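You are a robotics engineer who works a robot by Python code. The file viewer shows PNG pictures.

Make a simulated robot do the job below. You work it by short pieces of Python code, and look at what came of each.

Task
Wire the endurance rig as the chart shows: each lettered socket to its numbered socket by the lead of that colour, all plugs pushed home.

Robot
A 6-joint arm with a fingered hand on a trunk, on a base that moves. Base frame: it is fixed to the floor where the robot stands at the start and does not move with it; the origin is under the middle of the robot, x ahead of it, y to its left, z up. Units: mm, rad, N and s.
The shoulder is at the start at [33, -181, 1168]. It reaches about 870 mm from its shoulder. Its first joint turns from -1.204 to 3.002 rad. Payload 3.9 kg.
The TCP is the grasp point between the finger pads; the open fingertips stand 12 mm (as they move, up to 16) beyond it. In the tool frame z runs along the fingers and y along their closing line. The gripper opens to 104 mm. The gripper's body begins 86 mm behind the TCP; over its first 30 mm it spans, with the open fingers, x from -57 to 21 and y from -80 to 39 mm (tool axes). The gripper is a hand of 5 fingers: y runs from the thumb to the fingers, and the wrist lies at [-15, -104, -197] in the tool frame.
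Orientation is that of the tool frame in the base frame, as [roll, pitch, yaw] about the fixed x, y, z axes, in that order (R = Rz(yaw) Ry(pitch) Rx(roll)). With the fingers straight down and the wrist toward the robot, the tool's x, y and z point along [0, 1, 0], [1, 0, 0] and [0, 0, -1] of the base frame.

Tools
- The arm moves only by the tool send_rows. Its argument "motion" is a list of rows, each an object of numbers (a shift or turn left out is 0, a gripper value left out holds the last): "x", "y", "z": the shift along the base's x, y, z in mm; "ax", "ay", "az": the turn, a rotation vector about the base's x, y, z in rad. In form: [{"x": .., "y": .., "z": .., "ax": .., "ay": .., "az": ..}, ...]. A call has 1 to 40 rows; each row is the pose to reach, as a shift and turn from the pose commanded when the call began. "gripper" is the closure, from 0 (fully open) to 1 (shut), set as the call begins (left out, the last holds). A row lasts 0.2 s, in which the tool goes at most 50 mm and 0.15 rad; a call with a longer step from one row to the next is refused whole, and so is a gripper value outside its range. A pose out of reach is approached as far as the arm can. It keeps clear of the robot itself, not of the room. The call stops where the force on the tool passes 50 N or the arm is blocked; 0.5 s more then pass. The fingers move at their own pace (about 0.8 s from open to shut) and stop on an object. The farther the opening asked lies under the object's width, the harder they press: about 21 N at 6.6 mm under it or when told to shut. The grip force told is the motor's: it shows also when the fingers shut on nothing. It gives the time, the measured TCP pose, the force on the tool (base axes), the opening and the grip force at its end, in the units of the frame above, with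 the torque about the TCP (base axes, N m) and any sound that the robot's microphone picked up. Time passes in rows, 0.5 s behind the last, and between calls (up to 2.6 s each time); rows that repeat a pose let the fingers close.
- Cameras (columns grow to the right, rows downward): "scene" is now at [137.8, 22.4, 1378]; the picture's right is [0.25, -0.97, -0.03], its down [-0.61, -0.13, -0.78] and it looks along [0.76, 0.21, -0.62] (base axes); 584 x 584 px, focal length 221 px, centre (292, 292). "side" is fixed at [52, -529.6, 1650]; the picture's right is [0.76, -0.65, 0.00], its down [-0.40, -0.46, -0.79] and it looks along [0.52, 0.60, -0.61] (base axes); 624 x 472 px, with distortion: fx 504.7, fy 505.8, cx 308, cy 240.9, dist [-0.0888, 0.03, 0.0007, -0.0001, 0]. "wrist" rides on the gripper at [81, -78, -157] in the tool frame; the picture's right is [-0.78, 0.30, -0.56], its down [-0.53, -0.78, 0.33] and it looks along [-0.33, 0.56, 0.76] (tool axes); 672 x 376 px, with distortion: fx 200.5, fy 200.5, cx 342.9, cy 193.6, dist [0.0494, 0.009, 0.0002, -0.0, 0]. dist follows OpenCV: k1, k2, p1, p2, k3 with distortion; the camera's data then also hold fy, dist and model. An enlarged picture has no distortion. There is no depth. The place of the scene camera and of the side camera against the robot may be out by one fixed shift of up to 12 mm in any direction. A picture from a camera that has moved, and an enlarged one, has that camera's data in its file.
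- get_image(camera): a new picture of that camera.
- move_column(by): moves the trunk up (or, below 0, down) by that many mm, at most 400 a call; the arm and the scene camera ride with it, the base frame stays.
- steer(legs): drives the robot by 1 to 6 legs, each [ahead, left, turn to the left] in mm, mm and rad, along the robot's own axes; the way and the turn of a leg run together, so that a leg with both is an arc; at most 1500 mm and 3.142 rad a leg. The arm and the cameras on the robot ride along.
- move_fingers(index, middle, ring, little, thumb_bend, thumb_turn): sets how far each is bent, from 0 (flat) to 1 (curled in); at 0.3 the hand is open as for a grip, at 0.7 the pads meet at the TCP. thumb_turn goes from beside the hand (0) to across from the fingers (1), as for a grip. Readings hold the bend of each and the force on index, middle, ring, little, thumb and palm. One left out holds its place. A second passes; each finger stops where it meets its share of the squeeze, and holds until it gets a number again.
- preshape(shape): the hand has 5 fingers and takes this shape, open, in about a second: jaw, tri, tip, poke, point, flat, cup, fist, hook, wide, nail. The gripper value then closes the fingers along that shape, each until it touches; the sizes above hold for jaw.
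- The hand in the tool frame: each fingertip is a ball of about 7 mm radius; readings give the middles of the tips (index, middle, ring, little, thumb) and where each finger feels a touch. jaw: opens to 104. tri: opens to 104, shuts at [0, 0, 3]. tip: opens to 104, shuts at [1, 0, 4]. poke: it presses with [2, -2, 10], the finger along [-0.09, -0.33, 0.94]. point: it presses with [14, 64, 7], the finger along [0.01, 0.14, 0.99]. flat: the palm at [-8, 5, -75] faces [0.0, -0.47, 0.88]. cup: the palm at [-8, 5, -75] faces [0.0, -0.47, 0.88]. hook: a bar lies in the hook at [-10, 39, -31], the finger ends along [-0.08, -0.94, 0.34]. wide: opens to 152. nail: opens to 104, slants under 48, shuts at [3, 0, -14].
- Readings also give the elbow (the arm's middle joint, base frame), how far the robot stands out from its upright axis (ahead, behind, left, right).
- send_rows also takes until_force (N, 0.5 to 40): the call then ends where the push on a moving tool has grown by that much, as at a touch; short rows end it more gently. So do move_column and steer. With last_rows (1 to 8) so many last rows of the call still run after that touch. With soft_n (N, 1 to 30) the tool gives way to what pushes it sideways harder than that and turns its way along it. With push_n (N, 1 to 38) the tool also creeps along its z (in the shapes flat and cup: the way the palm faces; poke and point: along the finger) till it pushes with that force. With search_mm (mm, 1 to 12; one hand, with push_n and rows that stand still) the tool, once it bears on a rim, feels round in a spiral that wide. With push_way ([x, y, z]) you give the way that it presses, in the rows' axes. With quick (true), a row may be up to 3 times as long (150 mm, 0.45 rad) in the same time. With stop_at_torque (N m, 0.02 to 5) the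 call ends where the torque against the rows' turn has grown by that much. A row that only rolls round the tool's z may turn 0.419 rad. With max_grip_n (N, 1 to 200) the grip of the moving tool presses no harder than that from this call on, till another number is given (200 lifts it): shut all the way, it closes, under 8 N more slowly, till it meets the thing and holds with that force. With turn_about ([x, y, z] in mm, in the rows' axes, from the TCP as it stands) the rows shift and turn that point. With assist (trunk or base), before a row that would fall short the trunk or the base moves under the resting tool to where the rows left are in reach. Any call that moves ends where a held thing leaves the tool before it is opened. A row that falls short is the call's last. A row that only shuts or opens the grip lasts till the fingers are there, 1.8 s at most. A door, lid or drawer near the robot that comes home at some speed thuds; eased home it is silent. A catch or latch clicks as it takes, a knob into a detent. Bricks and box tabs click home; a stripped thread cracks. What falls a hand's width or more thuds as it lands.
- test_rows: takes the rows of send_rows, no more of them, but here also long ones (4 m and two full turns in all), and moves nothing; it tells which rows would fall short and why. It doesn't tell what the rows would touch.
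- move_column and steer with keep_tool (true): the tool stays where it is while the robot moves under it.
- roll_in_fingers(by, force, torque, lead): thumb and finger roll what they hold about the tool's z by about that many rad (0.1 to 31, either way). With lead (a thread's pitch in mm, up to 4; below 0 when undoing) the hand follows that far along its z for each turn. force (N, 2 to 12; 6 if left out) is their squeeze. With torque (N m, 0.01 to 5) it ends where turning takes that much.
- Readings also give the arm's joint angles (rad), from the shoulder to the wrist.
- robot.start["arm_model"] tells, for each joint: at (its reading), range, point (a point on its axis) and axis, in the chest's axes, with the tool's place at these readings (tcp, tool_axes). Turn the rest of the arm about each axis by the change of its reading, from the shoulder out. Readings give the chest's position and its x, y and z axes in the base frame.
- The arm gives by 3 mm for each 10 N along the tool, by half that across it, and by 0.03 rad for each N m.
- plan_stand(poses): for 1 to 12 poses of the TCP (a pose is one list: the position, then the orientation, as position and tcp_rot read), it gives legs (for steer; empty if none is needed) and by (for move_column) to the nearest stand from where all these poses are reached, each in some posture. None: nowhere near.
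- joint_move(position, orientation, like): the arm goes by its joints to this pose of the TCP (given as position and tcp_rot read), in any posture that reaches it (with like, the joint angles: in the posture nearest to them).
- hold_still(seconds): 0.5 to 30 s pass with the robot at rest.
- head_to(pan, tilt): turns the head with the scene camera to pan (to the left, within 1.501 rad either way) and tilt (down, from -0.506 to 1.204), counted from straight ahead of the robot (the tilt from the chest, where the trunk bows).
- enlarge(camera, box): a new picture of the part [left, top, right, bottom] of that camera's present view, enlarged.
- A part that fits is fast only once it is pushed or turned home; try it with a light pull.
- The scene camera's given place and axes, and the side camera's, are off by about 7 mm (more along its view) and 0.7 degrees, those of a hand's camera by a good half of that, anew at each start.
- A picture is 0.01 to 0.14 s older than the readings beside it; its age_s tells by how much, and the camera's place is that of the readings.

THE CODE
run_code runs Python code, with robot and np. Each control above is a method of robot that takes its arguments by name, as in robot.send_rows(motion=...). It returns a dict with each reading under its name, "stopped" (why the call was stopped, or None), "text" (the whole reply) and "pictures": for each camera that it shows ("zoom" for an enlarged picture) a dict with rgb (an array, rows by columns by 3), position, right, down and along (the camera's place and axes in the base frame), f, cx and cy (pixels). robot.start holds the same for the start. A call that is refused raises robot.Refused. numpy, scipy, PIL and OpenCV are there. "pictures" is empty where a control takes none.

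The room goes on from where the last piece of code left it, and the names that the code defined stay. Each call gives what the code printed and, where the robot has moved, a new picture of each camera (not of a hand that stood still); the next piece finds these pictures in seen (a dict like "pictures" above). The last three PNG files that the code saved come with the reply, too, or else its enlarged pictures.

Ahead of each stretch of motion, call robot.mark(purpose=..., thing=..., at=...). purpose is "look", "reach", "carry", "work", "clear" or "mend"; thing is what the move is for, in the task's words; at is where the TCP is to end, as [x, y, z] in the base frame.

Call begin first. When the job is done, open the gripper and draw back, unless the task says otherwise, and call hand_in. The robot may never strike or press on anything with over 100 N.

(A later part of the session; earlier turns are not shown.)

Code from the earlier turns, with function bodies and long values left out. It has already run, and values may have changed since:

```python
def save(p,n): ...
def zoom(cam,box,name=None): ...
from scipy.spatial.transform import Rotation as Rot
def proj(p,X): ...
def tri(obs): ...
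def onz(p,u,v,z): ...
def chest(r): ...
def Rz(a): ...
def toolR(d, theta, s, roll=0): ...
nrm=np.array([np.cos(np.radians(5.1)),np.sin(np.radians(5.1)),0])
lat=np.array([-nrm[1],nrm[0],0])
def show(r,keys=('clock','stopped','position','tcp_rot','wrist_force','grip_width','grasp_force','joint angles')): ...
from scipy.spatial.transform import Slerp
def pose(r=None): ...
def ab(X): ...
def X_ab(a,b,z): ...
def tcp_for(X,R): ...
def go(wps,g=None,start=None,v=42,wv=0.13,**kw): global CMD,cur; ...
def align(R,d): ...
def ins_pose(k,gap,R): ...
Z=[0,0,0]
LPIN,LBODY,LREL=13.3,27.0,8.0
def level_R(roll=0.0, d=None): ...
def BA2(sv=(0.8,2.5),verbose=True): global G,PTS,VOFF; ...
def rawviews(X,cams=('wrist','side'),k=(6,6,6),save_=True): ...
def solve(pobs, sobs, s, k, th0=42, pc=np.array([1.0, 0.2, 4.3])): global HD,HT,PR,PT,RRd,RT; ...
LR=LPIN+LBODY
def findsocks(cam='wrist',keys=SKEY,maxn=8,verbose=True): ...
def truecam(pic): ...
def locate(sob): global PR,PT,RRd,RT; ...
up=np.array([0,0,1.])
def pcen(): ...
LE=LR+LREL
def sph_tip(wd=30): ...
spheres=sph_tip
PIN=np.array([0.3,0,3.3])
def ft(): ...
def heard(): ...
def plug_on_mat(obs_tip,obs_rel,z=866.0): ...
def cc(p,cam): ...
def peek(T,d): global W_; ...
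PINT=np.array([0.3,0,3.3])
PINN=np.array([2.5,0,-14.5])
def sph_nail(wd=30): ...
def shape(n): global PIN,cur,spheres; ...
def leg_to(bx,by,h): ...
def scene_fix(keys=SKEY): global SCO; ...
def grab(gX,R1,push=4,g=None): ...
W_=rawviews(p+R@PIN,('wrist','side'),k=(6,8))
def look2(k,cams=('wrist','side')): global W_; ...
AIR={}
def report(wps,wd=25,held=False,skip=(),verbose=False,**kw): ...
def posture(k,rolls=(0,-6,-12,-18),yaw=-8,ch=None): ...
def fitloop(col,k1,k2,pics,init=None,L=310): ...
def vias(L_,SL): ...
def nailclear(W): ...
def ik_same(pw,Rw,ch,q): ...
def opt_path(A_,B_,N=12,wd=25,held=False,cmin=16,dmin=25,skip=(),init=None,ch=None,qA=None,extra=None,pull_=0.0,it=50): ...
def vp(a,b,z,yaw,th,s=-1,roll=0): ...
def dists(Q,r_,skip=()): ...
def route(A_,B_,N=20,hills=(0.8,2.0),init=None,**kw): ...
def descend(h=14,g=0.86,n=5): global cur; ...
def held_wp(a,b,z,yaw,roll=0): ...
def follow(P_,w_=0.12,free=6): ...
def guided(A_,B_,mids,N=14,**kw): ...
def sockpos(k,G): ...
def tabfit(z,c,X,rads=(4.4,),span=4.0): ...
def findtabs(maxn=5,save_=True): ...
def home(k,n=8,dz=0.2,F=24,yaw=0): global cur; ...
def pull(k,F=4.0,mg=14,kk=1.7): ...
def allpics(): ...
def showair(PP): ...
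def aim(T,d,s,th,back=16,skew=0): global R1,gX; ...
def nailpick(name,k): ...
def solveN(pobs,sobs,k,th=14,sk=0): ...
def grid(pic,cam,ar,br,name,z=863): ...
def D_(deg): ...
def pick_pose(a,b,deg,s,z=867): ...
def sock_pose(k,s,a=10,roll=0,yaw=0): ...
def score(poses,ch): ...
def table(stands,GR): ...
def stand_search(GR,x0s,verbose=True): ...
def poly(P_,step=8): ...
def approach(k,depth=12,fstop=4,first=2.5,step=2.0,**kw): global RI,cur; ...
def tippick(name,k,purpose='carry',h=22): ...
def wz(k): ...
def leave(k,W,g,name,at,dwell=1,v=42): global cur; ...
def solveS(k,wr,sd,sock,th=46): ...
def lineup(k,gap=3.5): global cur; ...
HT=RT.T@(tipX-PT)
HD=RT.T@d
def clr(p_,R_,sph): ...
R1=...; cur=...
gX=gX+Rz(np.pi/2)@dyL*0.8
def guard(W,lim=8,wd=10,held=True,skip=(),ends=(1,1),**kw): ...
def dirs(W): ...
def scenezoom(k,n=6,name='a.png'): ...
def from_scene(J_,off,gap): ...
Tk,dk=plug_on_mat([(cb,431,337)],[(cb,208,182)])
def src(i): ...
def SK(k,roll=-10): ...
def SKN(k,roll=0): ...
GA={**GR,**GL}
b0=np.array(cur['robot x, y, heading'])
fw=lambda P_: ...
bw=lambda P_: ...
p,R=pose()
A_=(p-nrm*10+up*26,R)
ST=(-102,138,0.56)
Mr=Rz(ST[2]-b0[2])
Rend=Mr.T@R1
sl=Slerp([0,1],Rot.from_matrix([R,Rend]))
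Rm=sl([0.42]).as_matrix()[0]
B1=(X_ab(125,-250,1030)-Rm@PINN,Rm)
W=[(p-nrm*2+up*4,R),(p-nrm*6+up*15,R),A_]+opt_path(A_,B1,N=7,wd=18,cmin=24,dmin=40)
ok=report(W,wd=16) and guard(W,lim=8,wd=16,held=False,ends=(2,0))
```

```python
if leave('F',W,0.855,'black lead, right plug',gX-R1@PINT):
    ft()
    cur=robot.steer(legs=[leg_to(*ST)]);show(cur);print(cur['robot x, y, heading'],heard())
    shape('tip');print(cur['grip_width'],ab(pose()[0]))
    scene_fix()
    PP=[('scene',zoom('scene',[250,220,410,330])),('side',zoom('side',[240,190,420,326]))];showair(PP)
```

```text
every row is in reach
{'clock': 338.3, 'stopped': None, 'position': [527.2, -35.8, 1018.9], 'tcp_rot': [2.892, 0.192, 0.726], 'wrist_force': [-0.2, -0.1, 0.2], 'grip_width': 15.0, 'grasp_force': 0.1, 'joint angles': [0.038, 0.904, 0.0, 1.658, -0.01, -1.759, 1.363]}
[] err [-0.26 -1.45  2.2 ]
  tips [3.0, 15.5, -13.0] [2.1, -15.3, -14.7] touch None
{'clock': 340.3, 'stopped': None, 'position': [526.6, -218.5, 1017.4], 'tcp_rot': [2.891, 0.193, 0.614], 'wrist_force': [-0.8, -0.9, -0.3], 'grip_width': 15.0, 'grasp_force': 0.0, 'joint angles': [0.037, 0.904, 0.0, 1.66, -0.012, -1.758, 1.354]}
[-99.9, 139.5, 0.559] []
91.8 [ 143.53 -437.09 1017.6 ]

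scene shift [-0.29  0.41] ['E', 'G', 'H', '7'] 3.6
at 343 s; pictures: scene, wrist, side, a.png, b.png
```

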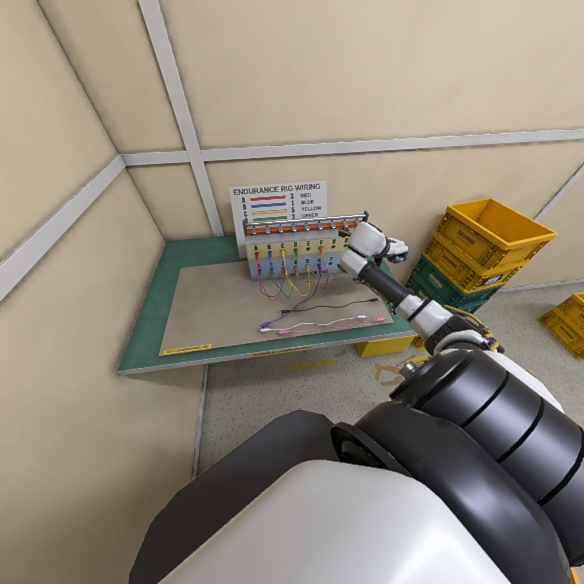

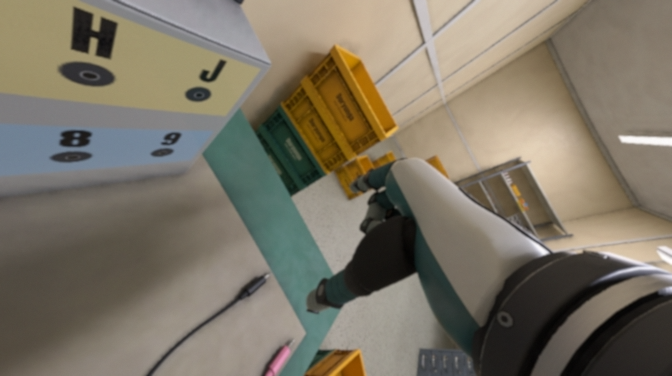

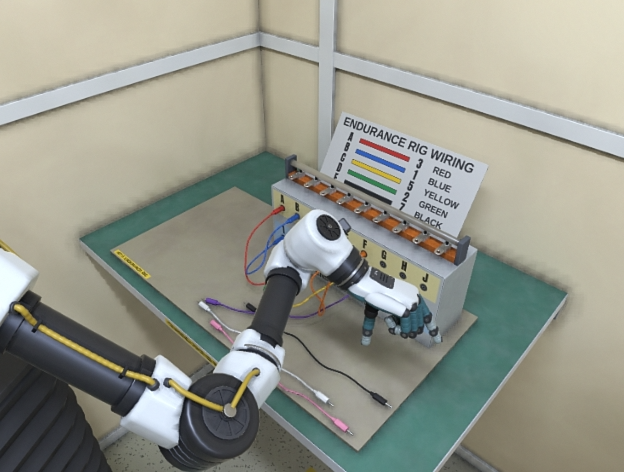

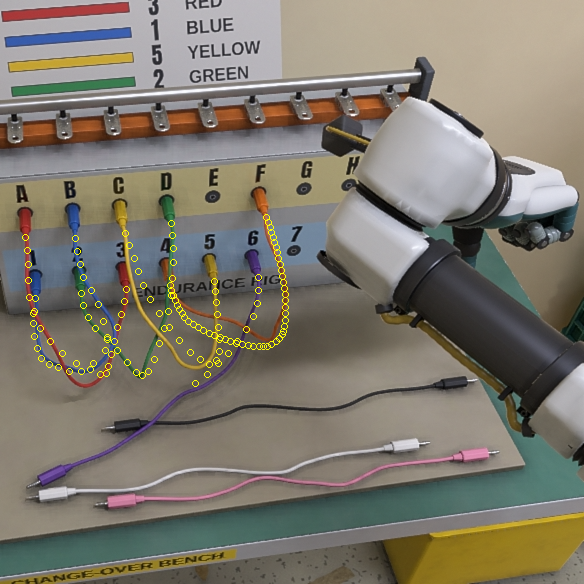

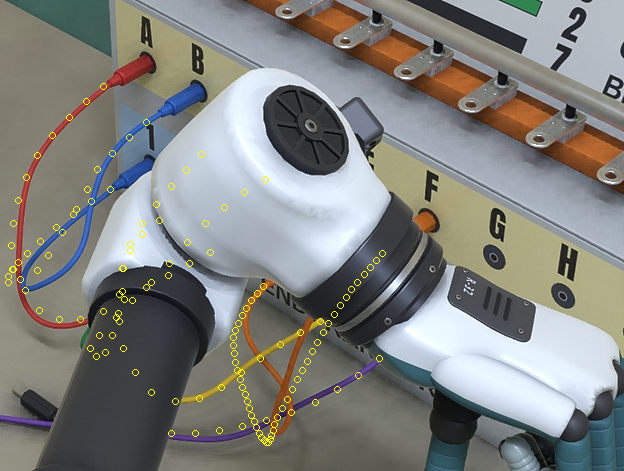

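```python
try:
    AIR['orange']=fitloop('orange','4','F',PP[:1]+[('side',zoom('side',[240,190,420,326]))][:0],init=poly([(36,-144,919),(70,-158,912),(95,-195,903),(114,-232,908),(120,-246,934),(104,-248,968),(72,-243,993),(36,-240,1004)],3),scs=(6,))
except Exception as ex: print(ex)
showair(PP)
print(locate(findsocks(maxn=4)))
V=rawviews(Tk-dk*25,('wrist','side'),k=(6,8),save_=False);save(V['wrist'],'c.png')
print(proj(truecam(V['wrist']),[Tk,Tk-dk*LE]).round(),proj(cc(V['wrist'],'wrist'),[Tk,Tk-dk*LE]).round())
```

```text
orange [[36, -144, 919], [71, -158, 920], [99, -184, 928], [129, -207, 937], [154, -224, 959], [146, -233, 993], [113, -235, 1009], [74, -234, 1008], [36, -240, 1004]]
H [2.96 0.11]; J [ 1.98 -0.05]; 
[-0.3   1.83 -0.08  0.21  0.13  1.54]
[[430. 114.]
 [245. 270.]] [[423. 120.]
 [237. 278.]]
at 349 s; pictures: a.png, b.png, c.png
```

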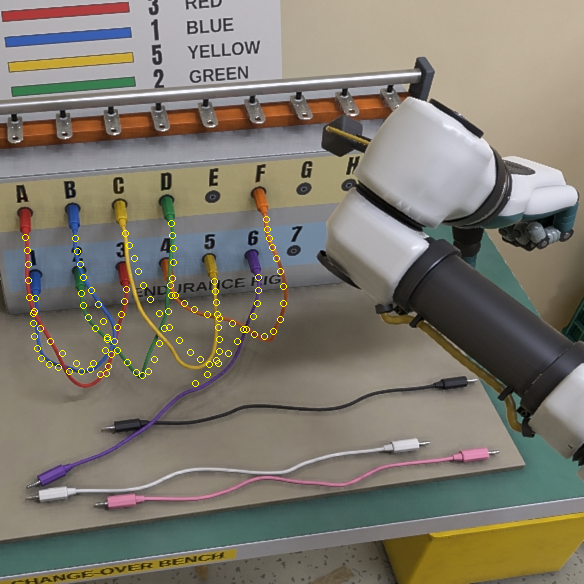

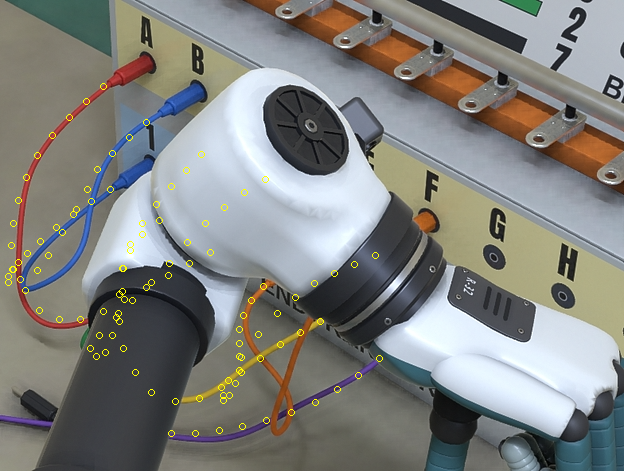

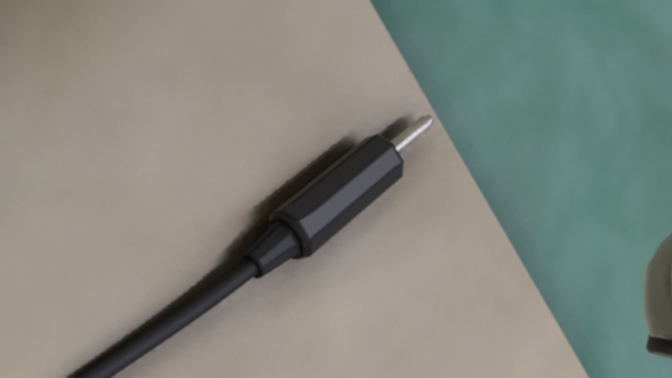

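```python
cn,cs=cc(PP[0][1],'scene'),cc(PP[1][1],'side')
for a_,b_ in (((272,340),(280,433)),((262,339),(275,428)),((283,305),(289,370)),((217,320),(262,362))):
    X,e=tri([(cn,*a_),(cs,*b_)]);print(ab(X).round(),np.round(e,1))
AIR['orange']=poly([(36,-144,919),(60,-150,910),(85,-180,899),(108,-215,901),(124,-238,918),(121,-248,948),(98,-248,980),(68,-243,998),(36,-240,1004)],8)
showair(PP)
cw=cc(V['wrist'],'wrist');Tk,dk=plug_on_mat([(cw,431,118)],[(cw,252,268)])
aim(Tk,dk,-1,47,16)
A_=pose();B_=(tcp_for(gX+up*45-dk*5,R1),R1)
W=opt_path(A_,B_,N=8,wd=60,cmin=20,dmin=35)+[(tcp_for(gX+up*14,R1),R1)]
report(W,wd=40)
```

```text
[ 121. -236.  913.] [1.7 1.7]
[ 115. -228.  908.] [0.7 0.7]
[ 120. -241.  965.] [3.1 3.1]
[  83. -186.  911.] [1.8 1.8]
tip [ 163.72 -453.5   866.  ] dir -83.1 len 47.7
rows 11 det 130.33 margin 0.29 err 0.3 dq 0.1 {'rig': (107.9, 'ipip', 3), 'rail': (109.3, 'cam', 0), 'mat': (13.7, 'itip', 10), 'plugs': (97.7, 'cam', 2), 'cords': (68.0, 'cam', 4)}
 pinch [[145, -437, 1008], [147, -435, 997], [149, -433, 986], [152, -431, 975], [154, -429, 964], [156, -427, 953], [159, -425, 942], [161, -423, 931], [164, -420, 921], [165, -420, 903], [165, -424, 882]]
every row is in reach
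at 351 s; pictures: scene, wrist, side, a.png, b.png
```

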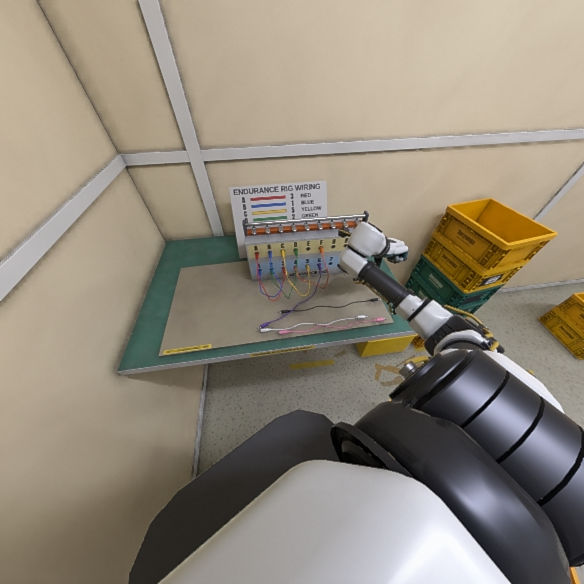

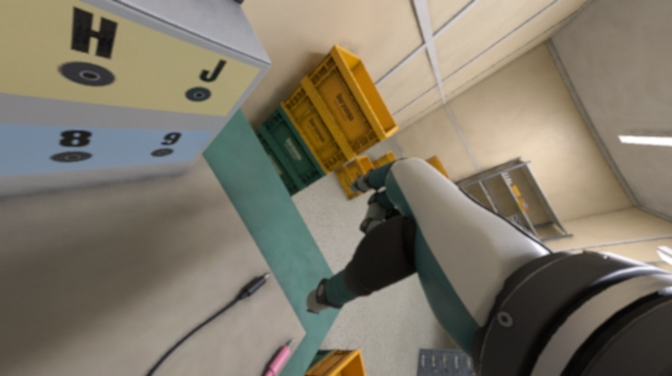

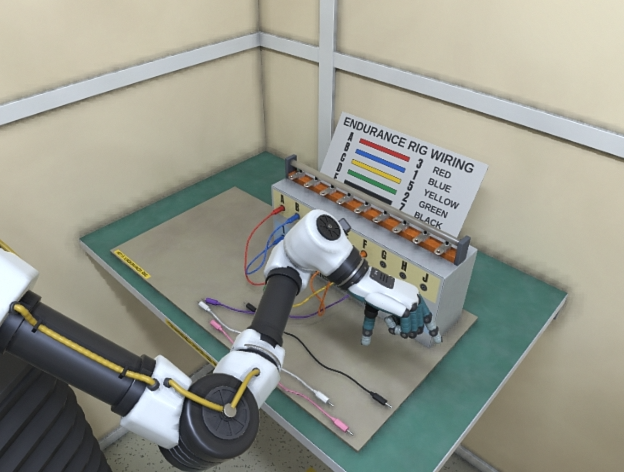

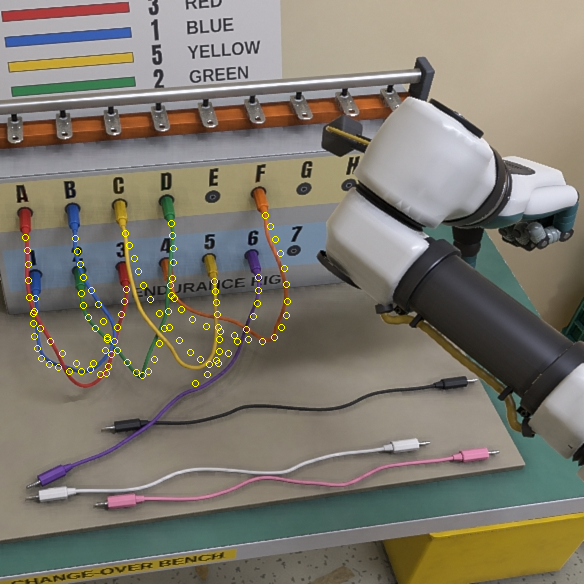

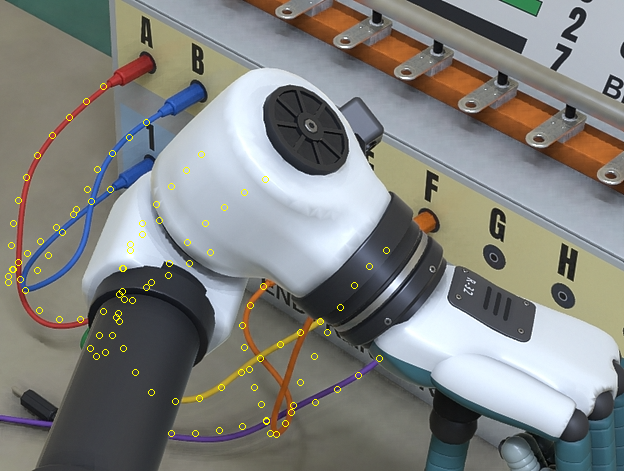

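```python
robot.mark(purpose='reach',thing='black lead, right plug',at=tcp_for(gX,R1).tolist())
go(W,g=0.82);ft();peek(Tk,dk)
```

```text
{'clock': 354.4, 'stopped': None, 'position': [505.2, -203.5, 884.4], 'tcp_rot': [-3.14, 0.822, 1.695], 'wrist_force': [0.4, 0.4, 0.4], 'grip_width': 19.9, 'grasp_force': 0.0, 'joint angles': [-0.182, 0.663, 0.0, 1.522, -0.37, -1.122, 0.49]}
  err [ 1.52 -0.53  0.43] [-0.1   0.05  0.16]
  tips [-0.1, 15.5, 4.6] [0.1, -16.9, 2.5] touch None
wrist fingers [[420.0, 121.0], [362.0, 299.0]] pinch,tip,relief [[306.0, 186.0], [329.0, 258.0], [272.0, 122.0]]
side fingers [[365.0, 172.0], [277.0, 253.0]] pinch,tip,relief [[310.0, 249.0], [415.0, 327.0], [241.0, 205.0]]
at 354 s; pictures: scene, wrist, side, a.png, b.png
```

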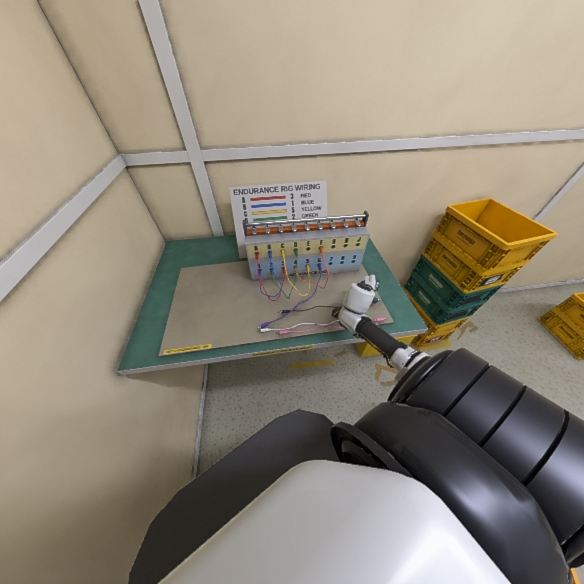

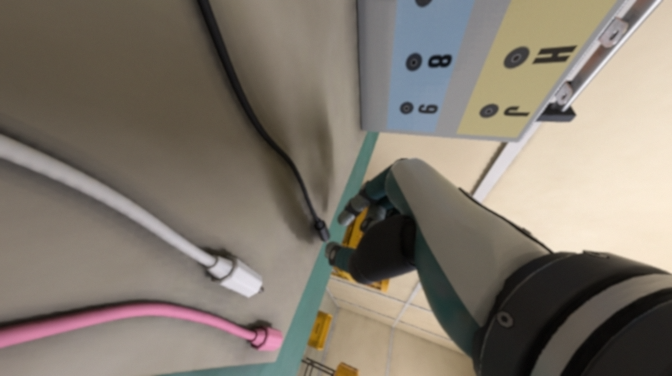

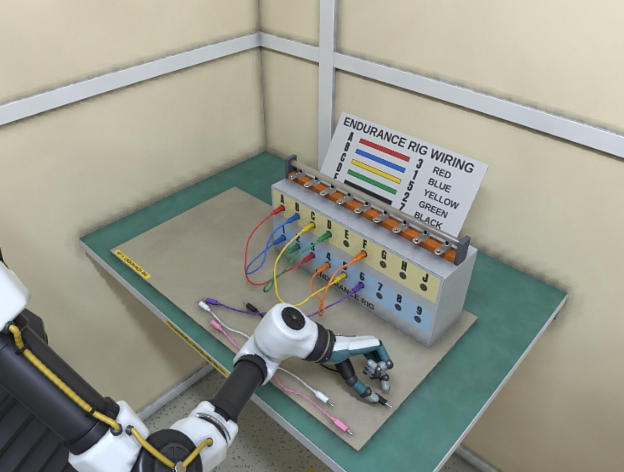

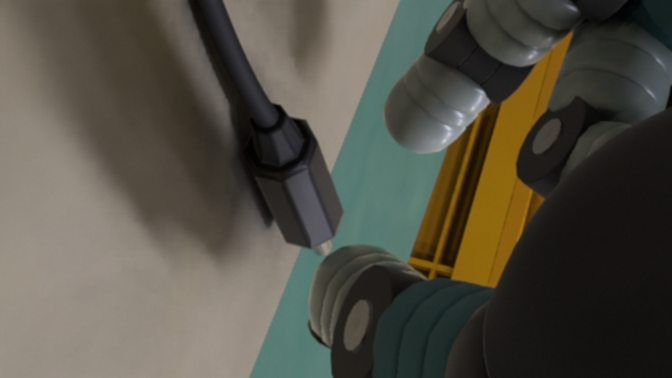

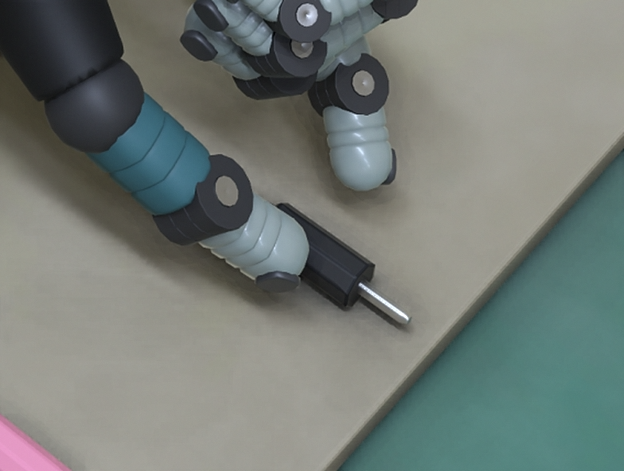

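```python
cw=cc(W_['wrist'],'wrist');print(ab(onz(cw,326,253,866)),ab(onz(cw,267,118,866)),ab(Tk),ab(Tk-dk*LE))
gX=gX+nrm*0.3
ok=grab(gX,R1,g=0.83);p,R=pose()
if (p+R@PIN)[2]<868.4: tippick('black lead, right plug','7')
```

```text
[ 164.04 -450.68  866.  ] [ 166.17 -402.13  866.  ] [ 163.72 -453.5   866.  ] [ 165.48 -404.43  866.  ]
{'clock': 355.3, 'stopped': None, 'position': [504.0, -204.4, 872.6], 'wrist_force': [0.0, 0.8, -0.2], 'torque': [0.02, 0.03, -0.03], 'grip_width': 18.7, 'grasp_force': 0.1, 'finger forces': [0.1, 0.0, 0.0, 0.0, 0.0, 0.0]}
{'clock': 356.2, 'stopped': None, 'position': [501.6, -203.7, 869.8], 'wrist_force': [-0.4, 0.5, 3.7], 'torque': [-0.04, 0.0, -0.02], 'grip_width': 18.5, 'grasp_force': 0.1, 'finger forces': [2.2, 0.1, 0.0, 0.0, 2.1, 0.1]}
  tips [0.7, 16.6, 3.6] [-0.9, -17.4, 3.5] touch [[2.9, 18.4, 11.9], None, None, None, [2.7, -21.4, 11.4]]
  pinch [ 166.89 -424.78  867.34] target [ 164.47 -424.22  867.5 ]
{'clock': 357.7, 'stopped': None, 'position': [505.3, -203.1, 869.2], 'wrist_force': [1.2, -0.8, 4.3], 'torque': [-0.05, -0.08, 0.01], 'grip_width': 3.8, 'grasp_force': 13.2, 'finger forces': [16.2, 0.0, 0.1, 0.0, 12.1, 0.0]}
  tips [0.6, 10.8, 5.1] [-0.4, -9.1, 3.1] touch [[2.0, 7.7, 6.9], None, None, None, [1.3, -4.9, 4.1]]
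  pinch [ 163.14 -424.5   866.74]
[[2.0, 7.7, 6.9], None, None, None, [1.3, -4.9, 4.1]]
{'clock': 358.7, 'stopped': None, 'position': [502.3, -204.3, 889.1], 'wrist_force': [-0.9, -0.7, 0.5], 'torque': [0.0, 0.04, 0.02], 'grip_width': 2.1, 'grasp_force': 5.8, 'finger forces': [6.3, 0.0, 0.0, 0.1, 6.1, 0.0]}
  tips [1.6, 10.9, 4.5] [-0.1, -11.3, 2.7] touch [[1.8, 6.0, 6.0], None, None, None, [1.9, -6.4, 4.1]]
wrist tip,front,rear,relief,socket [[356.0, 250.0], [346.0, 218.0], [323.0, 143.0], [314.0, 115.0], [811.0, -1225.0]]
side tip,front,rear,relief,socket [[395.0, 297.0], [346.0, 263.0], [249.0, 196.0], [218.0, 175.0], [271.0, -534.0]]
at 359 s; pictures: scene, wrist, side, a.png, b.png
```

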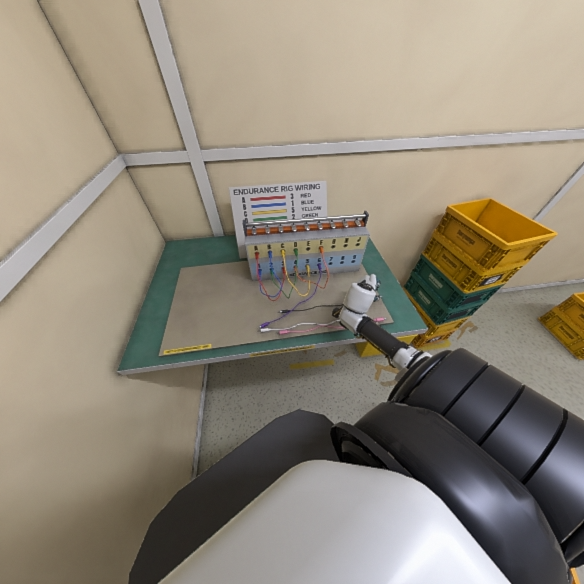

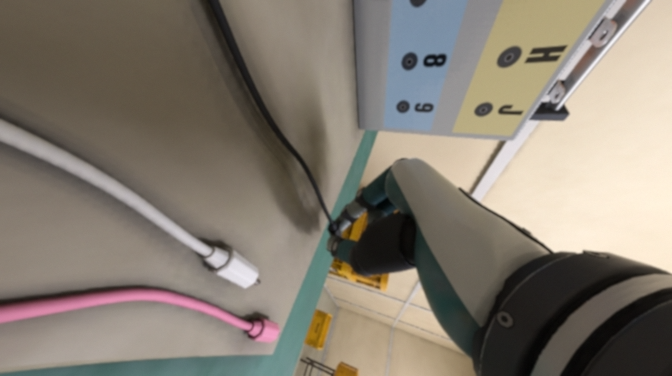

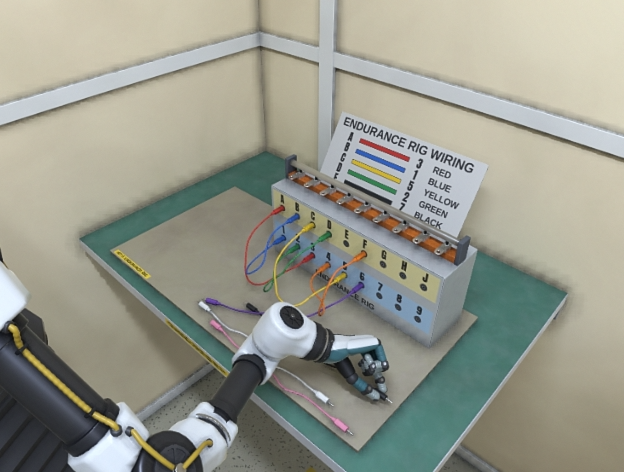

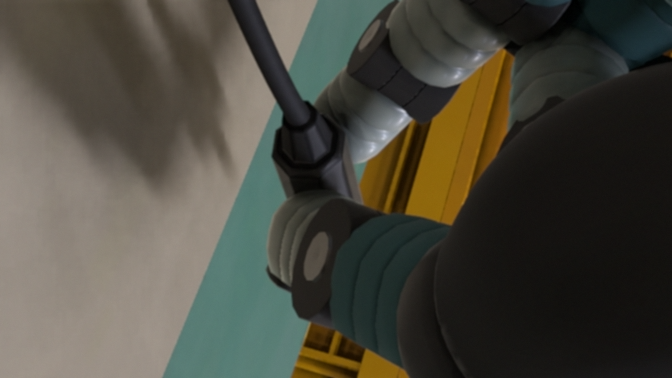

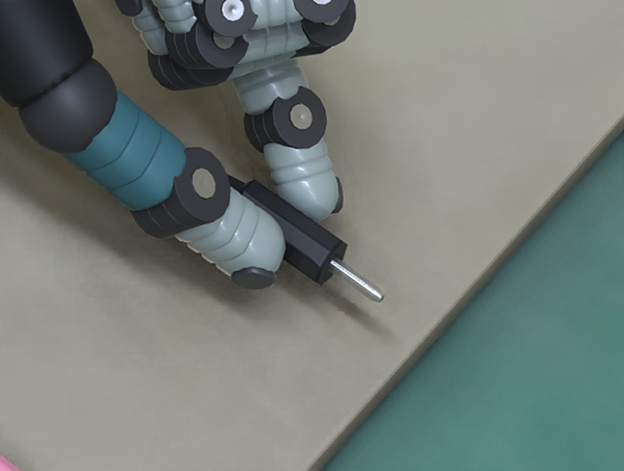

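```python
e=solve([('wrist',W_['wrist'],LE,298,117),('wrist',W_['wrist'],LR,306,147),('side',W_['side'],0,382,298),('side',W_['side'],LPIN,335,263)],findsocks(maxn=3),-1,'7',47,pc=pcen())
HT1=HT.copy();posture('7',rolls=(0,-5,-10),yaw=-8)
for rl in (0,-8,-15,8,15):
    R_=toolR(D_(96),np.radians(14),1,np.radians(rl));print(rl,clr(X_ab(172,-85,867)-R_@PINN,R_,sph_nail(14)))
for rl in (0,-4,-8):
    R3=Rz(np.radians(-8))@level_R(np.radians(rl));print(rl,clr(ins_pose('7',9,R3),R3,sph_tip(10)),clr(ins_pose('7',-13,level_R(np.radians(rl))),level_R(np.radians(rl)),sph_tip(10)))
```

```text
8 [-1.42  2.6 ]; H [-3.12  2.42]; 9 [-1.23  1.72]; 
HT [-18.04  -1.59  26.12] theta 45.0 skew -0.6 pinch from tip 29.1 dpose [-0.99  1.95  0.98 -0.15 -1.66  3.17  0.    0.  ]
res [-0.3  0.   0.9 -0.3  0.4 -0.6 -0.5  0.7] [-0.2 -0.6  0.9 -0.  -0.7  0.6] [-0.9  0.8 -0.9]
tip - socket (a,b,z) [ 166.49 -165.02  -33.73] yaw -88.1 pitch 2.1
0 [(-139.18, 1.01, 0.0), (-126.49, 1.02, 0.1), (-106.92, 0.94, 0.0), (-96.81, 0.95, 0.0)] [ 0.31  0.86  0.    1.12  1.56 -0.89 -2.  ] {'rig': (8.9, 'itip', 0), 'rail': (34.5, 'lpip', 0), 'mat': (54.9, 'itip', 0), 'plug6': (17.7, 'idip', 0), 'plugF': (17.0, 'lmcp', 0)}
-5 [(-146.0, 0.99, 0.2), (-131.23, 0.99, 0.0), (-119.3, 0.92, 0.2), (-109.92, 0.91, 0.0)] [ 0.3   0.85  0.    1.18  1.41 -0.89 -1.91] {'rig': (8.9, 'itip', 0), 'rail': (35.0, 'lpip', 0), 'mat': (53.8, 'itip', 0), 'plug6': (15.6, 'idip', 0), 'plugF': (9.0, 'lmcp', 0)}
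-10 [(-154.33, 0.97, 0.1), (-139.0, 0.96, 0.0), (-133.36, 0.89, 0.2), (-124.29, 0.89, 0.0)] [ 0.29  0.82  0.    1.23  1.25 -0.9  -1.85] {'rig': (8.9, 'itip', 0), 'rail': (35.7, 'lpip', 0), 'mat': (52.6, 'itip', 0), 'plug6': (13.7, 'idip', 0), 'plugF': (1.5, 'lmcp', 0)}
0 {'rig': (129.3, 'ipip'), 'rail': (151.3, 'ipip'), 'mat': (-0.5, 'itip'), 'plugs': (88.0, 'ipip'), 'cords': (-5.8, 'palm')}
-8 {'rig': (134.5, 'ipip'), 'rail': (156.5, 'ipip'), 'mat': (-2.4, 'ttip'), 'plugs': (92.5, 'ipip'), 'cords': (-4.8, 'lmcp')}
-15 {'rig': (137.0, 'idip'), 'rail': (159.6, 'idip'), 'mat': (-5.7, 'tip'), 'plugs': (97.2, 'ipip'), 'cords': (0.5, 'lmcp')}
8 {'rig': (124.7, 'ipip'), 'rail': (146.7, 'ipip'), 'mat': (-2.4, 'itip'), 'plugs': (84.4, 'ipip'), 'cords': (-15.9, 'palm')}
15 {'rig': (121.3, 'ipip'), 'rail': (143.5, 'ipip'), 'mat': (-4.1, 'itip'), 'plugs': (79.1, 'imcp'), 'cords': (-24.1, 'palm')}
0 {'rig': (29.1, 'itip'), 'rail': (51.1, 'itip'), 'mat': (54.9, 'itip'), 'plugs': (16.9, 'itip'), 'cords': (-2.5, 'imcp')} {'rig': (9.2, 'itip'), 'rail': (31.2, 'itip'), 'mat': (54.9, 'itip'), 'plugs': (17.6, 'lmcp'), 'cords': (14.1, 'imcp')}
-4 {'rig': (29.1, 'itip'), 'rail': (51.1, 'itip'), 'mat': (54.0, 'itip'), 'plugs': (13.8, 'lpip'), 'cords': (-1.8, 'imcp')} {'rig': (9.2, 'itip'), 'rail': (31.2, 'itip'), 'mat': (54.0, 'itip'), 'plugs': (11.2, 'lmcp'), 'cords': (13.1, 'lmcp')}
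-8 {'rig': (29.1, 'itip'), 'rail': (51.1, 'itip'), 'mat': (53.0, 'itip'), 'plugs': (11.5, 'lpip'), 'cords': (-0.1, 'imcp')} {'rig': (9.2, 'itip'), 'rail': (31.2, 'itip'), 'mat': (53.0, 'itip'), 'plugs': (5.1, 'lmcp'), 'cords': (6.5, 'lmcp')}
at 359 s; pictures: 1661_zoom.png, 1662_zoom.png, 1663_zoom.png
```

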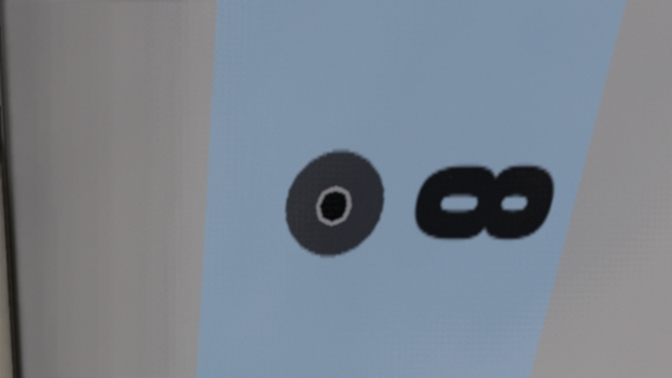

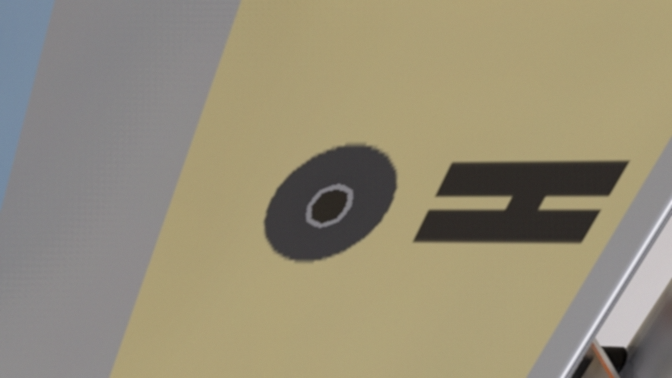

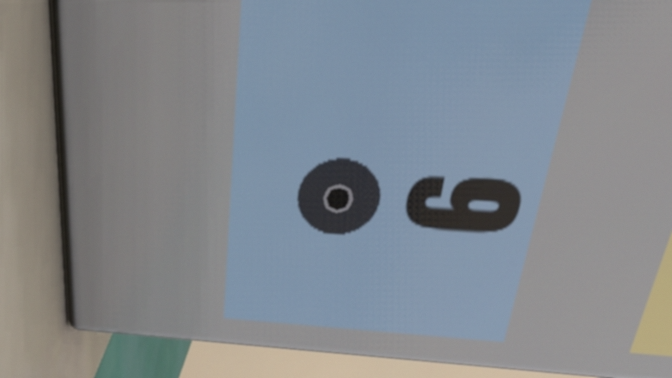

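```python
def vis(p_,R_,cam,L=0):
    C=np.array(cam,float);X=p_+R_@(HT-HD*L);A=np.array(list(spheres(8).values()),float);S=p_+A[:,:3]@R_.T;d=(C-X)/np.linalg.norm(C-X);t=np.maximum(0,(S-X)@d);e=np.linalg.norm(S-X-t[:,None]*d,axis=1)-A[:,3]
    return round(float(e.min()),1),list(spheres(8))[e.argmin()]
Cs=cc(W_['side'],'side')['position'];Cn=cc(PP[0][1],'scene')['position']
for yw,db in ((0,0),(-4,0),(-8,-8),(-14,-16),(-20,-24),(-28,-34)):
    for rl in (0,-6):
        R3=Rz(np.radians(yw))@level_R(np.radians(rl));p3=ins_pose('7',9,R3)+lat*db;c_=clr(p3,R3,sph_tip(10))
        print(yw,db,rl,'side',vis(p3,R3,Cs),vis(p3,R3,Cs,10),'scene',vis(p3,R3,Cn),vis(p3,R3,Cn,10),c_['cords'],c_['plugs'])
```

```text
0 0 0 side (-44.1, 'wrist') (-48.6, 'wrist') scene (-1.2, 'mpip') (-1.4, 'mpip') (4.1, 'imcp') (20.9, 'itip')
0 0 -6 side (-45.1, 'wrist') (-49.9, 'wrist') scene (1.8, 'palm') (1.2, 'palm') (0.9, 'imcp') (16.2, 'lpip')
-4 0 0 side (-38.7, 'wrist') (-45.0, 'wrist') scene (1.0, 'mpip') (1.4, 'mpip') (-0.2, 'imcp') (18.8, 'itip')
-4 0 -6 side (-32.9, 'wrist') (-37.8, 'wrist') scene (-4.4, 'palm') (-4.3, 'palm') (-1.1, 'imcp') (14.3, 'lpip')
-8 -8 0 side (-29.9, 'wrist') (-36.3, 'wrist') scene (-0.5, 'palm') (-0.3, 'palm') (2.3, 'imcp') (23.3, 'idip')
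-8 -8 -6 side (-22.1, 'wrist') (-27.3, 'wrist') scene (-9.6, 'palm') (-8.8, 'palm') (1.1, 'imcp') (18.9, 'lpip')
-14 -16 0 side (-14.4, 'wrist') (-20.9, 'wrist') scene (-9.0, 'palm') (-7.9, 'palm') (4.1, 'imcp') (25.2, 'idip')
-14 -16 -6 side (-5.4, 'wrist') (-10.9, 'wrist') scene (-17.9, 'palm') (-15.8, 'palm') (3.7, 'imcp') (17.5, 'lmcp')
-20 -24 0 side (1.8, 'wrist') (-4.9, 'wrist') scene (-17.6, 'palm') (-15.3, 'palm') (6.6, 'imcp') (26.5, 'lmcp')
-20 -24 -6 side (10.9, 'wrist') (5.0, 'wrist') scene (-25.7, 'palm') (-22.0, 'palm') (5.7, 'palm') (16.4, 'lmcp')
-28 -34 0 side (17.4, 'ttip') (8.5, 'ttip') scene (-28.6, 'palm') (-24.2, 'palm') (10.4, 'palm') (26.4, 'lmcp')
-28 -34 -6 side (17.1, 'ttip') (8.1, 'ttip') scene (-32.4, 'palm') (-26.8, 'palm') (2.8, 'palm') (15.9, 'lmcp')
at 359 s; pictures: none, as the robot has not moved
```

```python
p,R=pose();R3=Rz(np.radians(-24))@level_R(np.radians(-2));p3=ins_pose('7',13,R3)-lat*30
A_=(p+up*4+nrm*5,R);B_=(p3,R3)
mids=[held_wp(135,-418,901,-68),held_wp(98,-385,914,-48),held_wp(64,-345,921,-31)]
W=[A_]+guided(A_,B_,mids,N=12,wd=10,held=True,cmin=14,dmin=35)
ok=report(W,wd=10,held=True,v=28,wv=0.11) and guard(W,lim=5,v=28,wv=0.11);dirs(W);print(vis(p3,R3,Cs),vis(p3,R3,Cs,10))
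if ok:
    robot.mark(purpose='carry',thing='black lead, right plug to socket 7',at=ins_pose('7',4.5,level_R(0)).tolist())
    go(W,v=28,wv=0.11);ft();print(cur['finger forces'],heard());look2('7')
```

```text
rows 12 det 86.88 margin 0.69 err 0.1 dq 0.25 {'rig': (11.8, 'pin', 11), 'rail': (33.8, 'pin', 11), 'mat': (21.6, 'rear', 0), 'plugs': (25.7, 'lmcp', 11), 'cords': (7.0, 'imcp', 11)}
 pinch [[157, -425, 892], [147, -420, 896], [136, -414, 900], [125, -407, 904], [114, -398, 908], [103, -388, 911], [92, -376, 914], [81, -362, 916], [69, -347, 918], [57, -330, 920], [44, -313, 922], [39, -305, 923]]
every row is in reach
clearances [22, 25, 30, 33, 37, 40, 43, 42, 31, 19, 10, 7]
[(-84, 2, 0), (-78, 1, 0), (-72, 1, 0), (-66, 0, 0), (-60, 0, 0), (-55, 0, 0), (-49, 0, -1), (-44, 0, -1), (-39, 0, -1), (-34, 0, -1), (-29, 0, -2), (-24, 0, -2), (-19, 0, -2)]
(15.4, 'wrist') (7.8, 'ttip')
{'clock': 361.6, 'stopped': None, 'position': [618.4, -73.9, 924.3], 'tcp_rot': [-3.096, 0.783, 2.848], 'wrist_force': [0.3, -0.5, -0.6], 'grip_width': 4.0, 'grasp_force': 5.9, 'joint angles': [-0.01, 0.843, 0.0, 1.522, 0.771, -0.581, -0.972]}
  err [ 1.2   0.98 -0.9 ] [ 0.18  0.07 -0.08]
  tips [1.6, 10.9, 4.5] [1.1, -11.2, 3.6] touch [[1.6, 6.2, 5.6], None, None, None, [1.7, -5.5, 5.2]]
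[5.9, 0.1, 0.0, 0.0, 6.4, 0.1] []
wrist tip,front,rear,relief,socket [[362.0, 251.0], [349.0, 218.0], [320.0, 141.0], [309.0, 111.0], [412.0, 95.0]]
side tip,front,rear,relief,socket [[389.0, 220.0], [343.0, 233.0], [248.0, 262.0], [217.0, 271.0], [323.0, 145.0]]
at 362 s; pictures: scene, wrist, side, a.png, b.png
```

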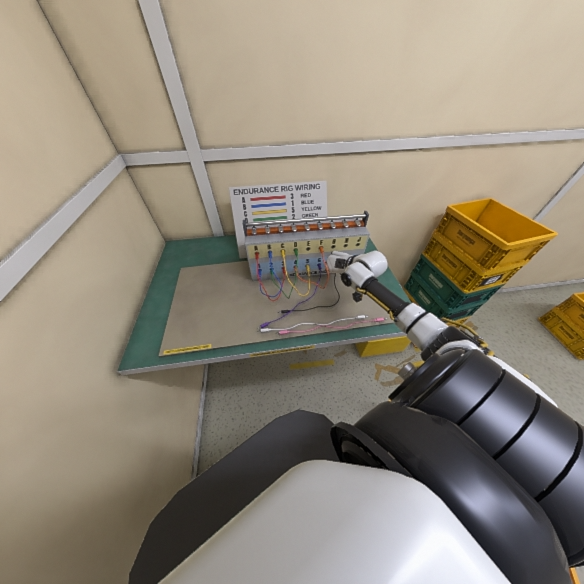

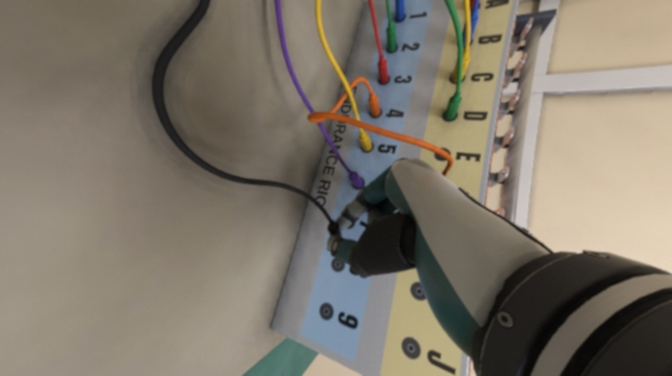

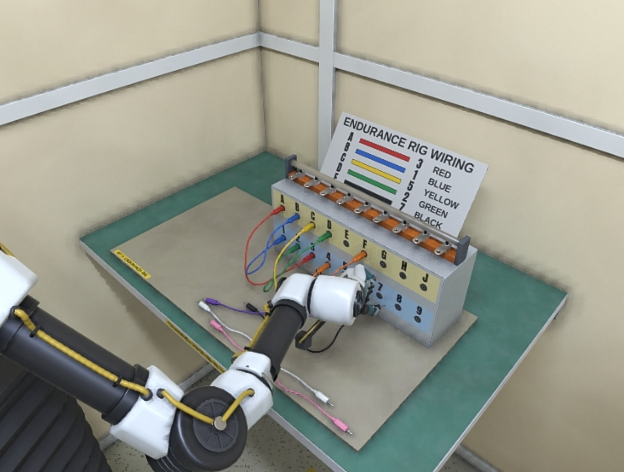

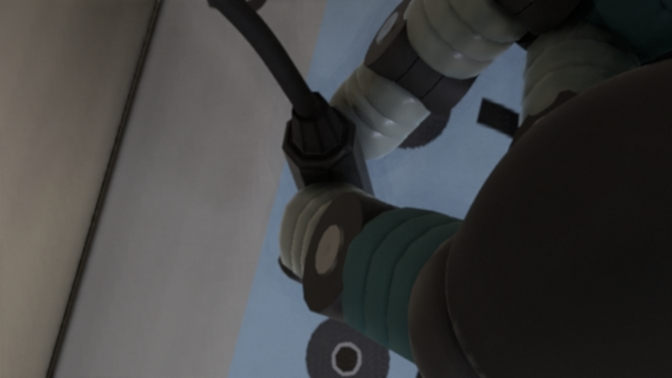

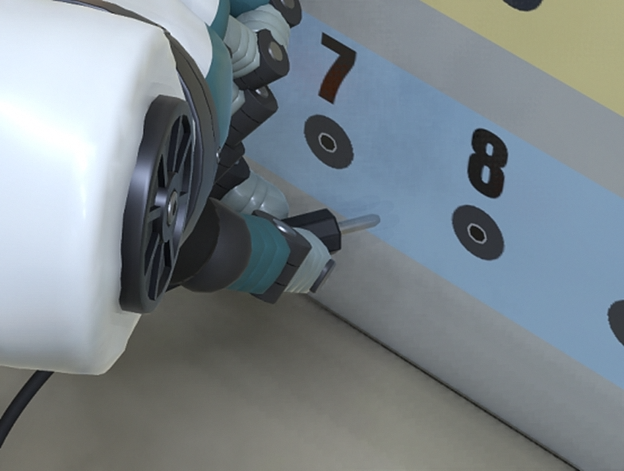

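```python
e=solveS('7',[(LE,310,110),(LR,319,139)],[(0,380,218),(LPIN,334,229)],(328,142));print(HT-HT1)
RI=align(RT,nrm);print(clr(ins_pose('7',4.5,RI),RI,sph_tip(10)),np.degrees(np.arcsin(RI[2,1])))
```

```text
H [-1.22  1.64]; 8 [-0.62  1.68]; J [-1.19  1.21]; 9 [-0.58  1.33]; 
HT [-16.44  -1.11  25.86] theta 46.8 skew 0.4 pinch from tip 27.7 dpose [-1.34  1.75  0.61 -0.96 -0.23 -0.37  0.    0.  ]
res [ 0.1  0.   0.4 -0.3 -0.1 -0.6  0.1  0.7] [ 0.4 -0.3 -0.2 -0.3  0.3  0.2 -0.3  0. ] [-0.8  1.1 -0.7]
tip - socket (a,b,z) [ 13.2  -26.95   0.6 ] yaw -23.2 pitch -2.0
[ 1.6   0.48 -0.26]
{'rig': (25.3, 'itip'), 'rail': (47.3, 'itip'), 'mat': (54.6, 'itip'), 'plugs': (19.3, 'lpip'), 'cords': (5.0, 'imcp')} -1.5039911328826665
at 362 s; pictures: 1677_zoom.png, 1678_zoom.png, 1679_zoom.png
```

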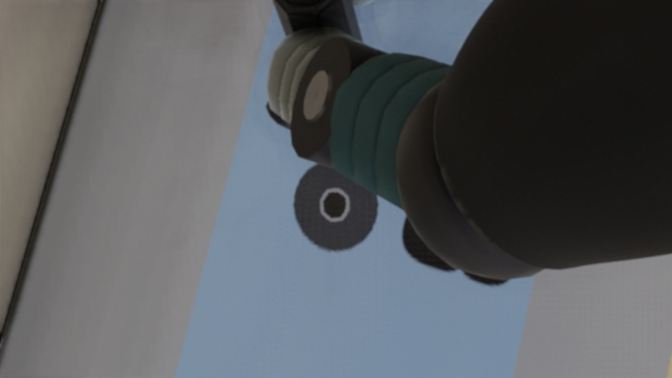

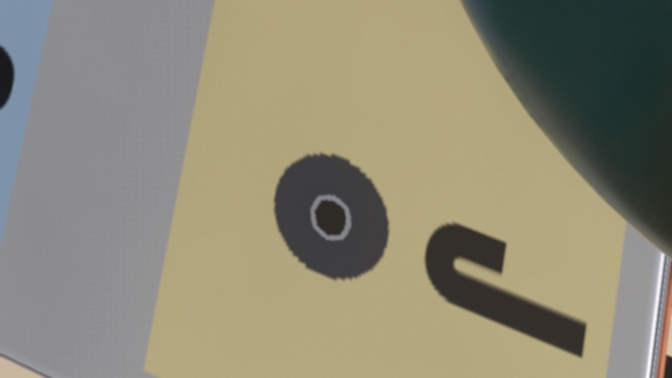

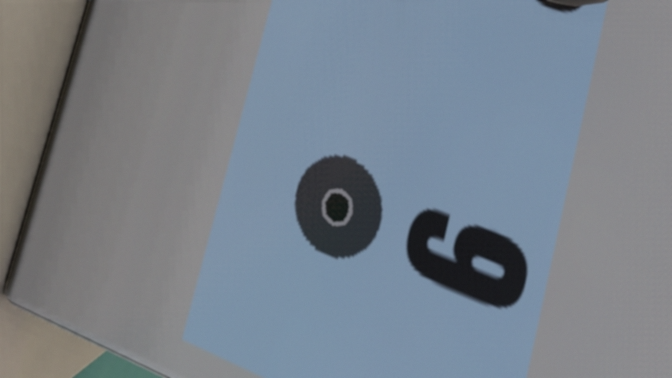

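```python
HT=HT*0.7+HT1*0.3
def lineup(k,gap=4.5,roll=None):
    global cur
    RI=align(RT,nrm) if roll is None else level_R(np.radians(roll));a=Rot.from_matrix(RI@RT.T).as_rotvec();t0=PT+RT@HT;t1=sockpos(k,G)-nrm*gap
    n=int(np.ceil(np.linalg.norm(a)/0.11))+(1 if np.linalg.norm(a)>0.08 else 0);w=np.ones(n);w[-1]=0.5
    if n>2: w[0]=0.6
    rows=[]
    for f in np.cumsum(w)/w.sum():
        d=t0+(t1-t0)*f-Rot.from_rotvec(a*f).as_matrix()@RT@HT-PT;rows.append(dict(x=float(d[0]),y=float(d[1]),z=float(d[2]),ax=float(a[0]*f),ay=float(a[1]*f),az=float(a[2]*f)))
    cur=robot.send_rows(motion=rows);show(cur);print(locate(findsocks(maxn=4)));e=ab(PT+RT@HT)-ab(sockpos(k,G));print('tip - socket',e);look2(k);return e
robot.mark(purpose='work',thing='black plug into socket 7',at=ins_pose('7',-13.3,align(RT,nrm)).tolist())
lineup('7',4.5,roll=0);J_=scenezoom('7',name='c.png')
```

```text
{'clock': 363.4, 'stopped': None, 'position': [622.3, -60.5, 924.4], 'tcp_rot': [3.137, 0.816, -3.067], 'wrist_force': [0.0, -0.4, -0.2], 'grip_width': 2.6, 'grasp_force': 6.1, 'joint angles': [0.099, 0.948, 0.0, 1.33, 1.616, -0.717, -1.901]}
H [-0.85  2.09]; 9 [0.09 1.75]; 8 [-0.01  2.26]; 
[-2.39  1.4  -0.01 -0.46 -0.52 -0.74]
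tip - socket [ 3.97 -0.15 -0.2 ]
wrist tip,front,rear,relief,socket [[358.0, 246.0], [347.0, 215.0], [322.0, 141.0], [312.0, 113.0], [363.0, 241.0]]
side tip,front,rear,relief,socket [[364.0, 199.0], [332.0, 225.0], [265.0, 278.0], [243.0, 296.0], [363.0, 192.0]]
per mm of b, z, a in the magnified picture [[-26.9, 2.5], [3.4, -20.7], [6.6, 18.3]]
at 363 s; pictures: scene, wrist, side, a.png, b.png, c.png
```

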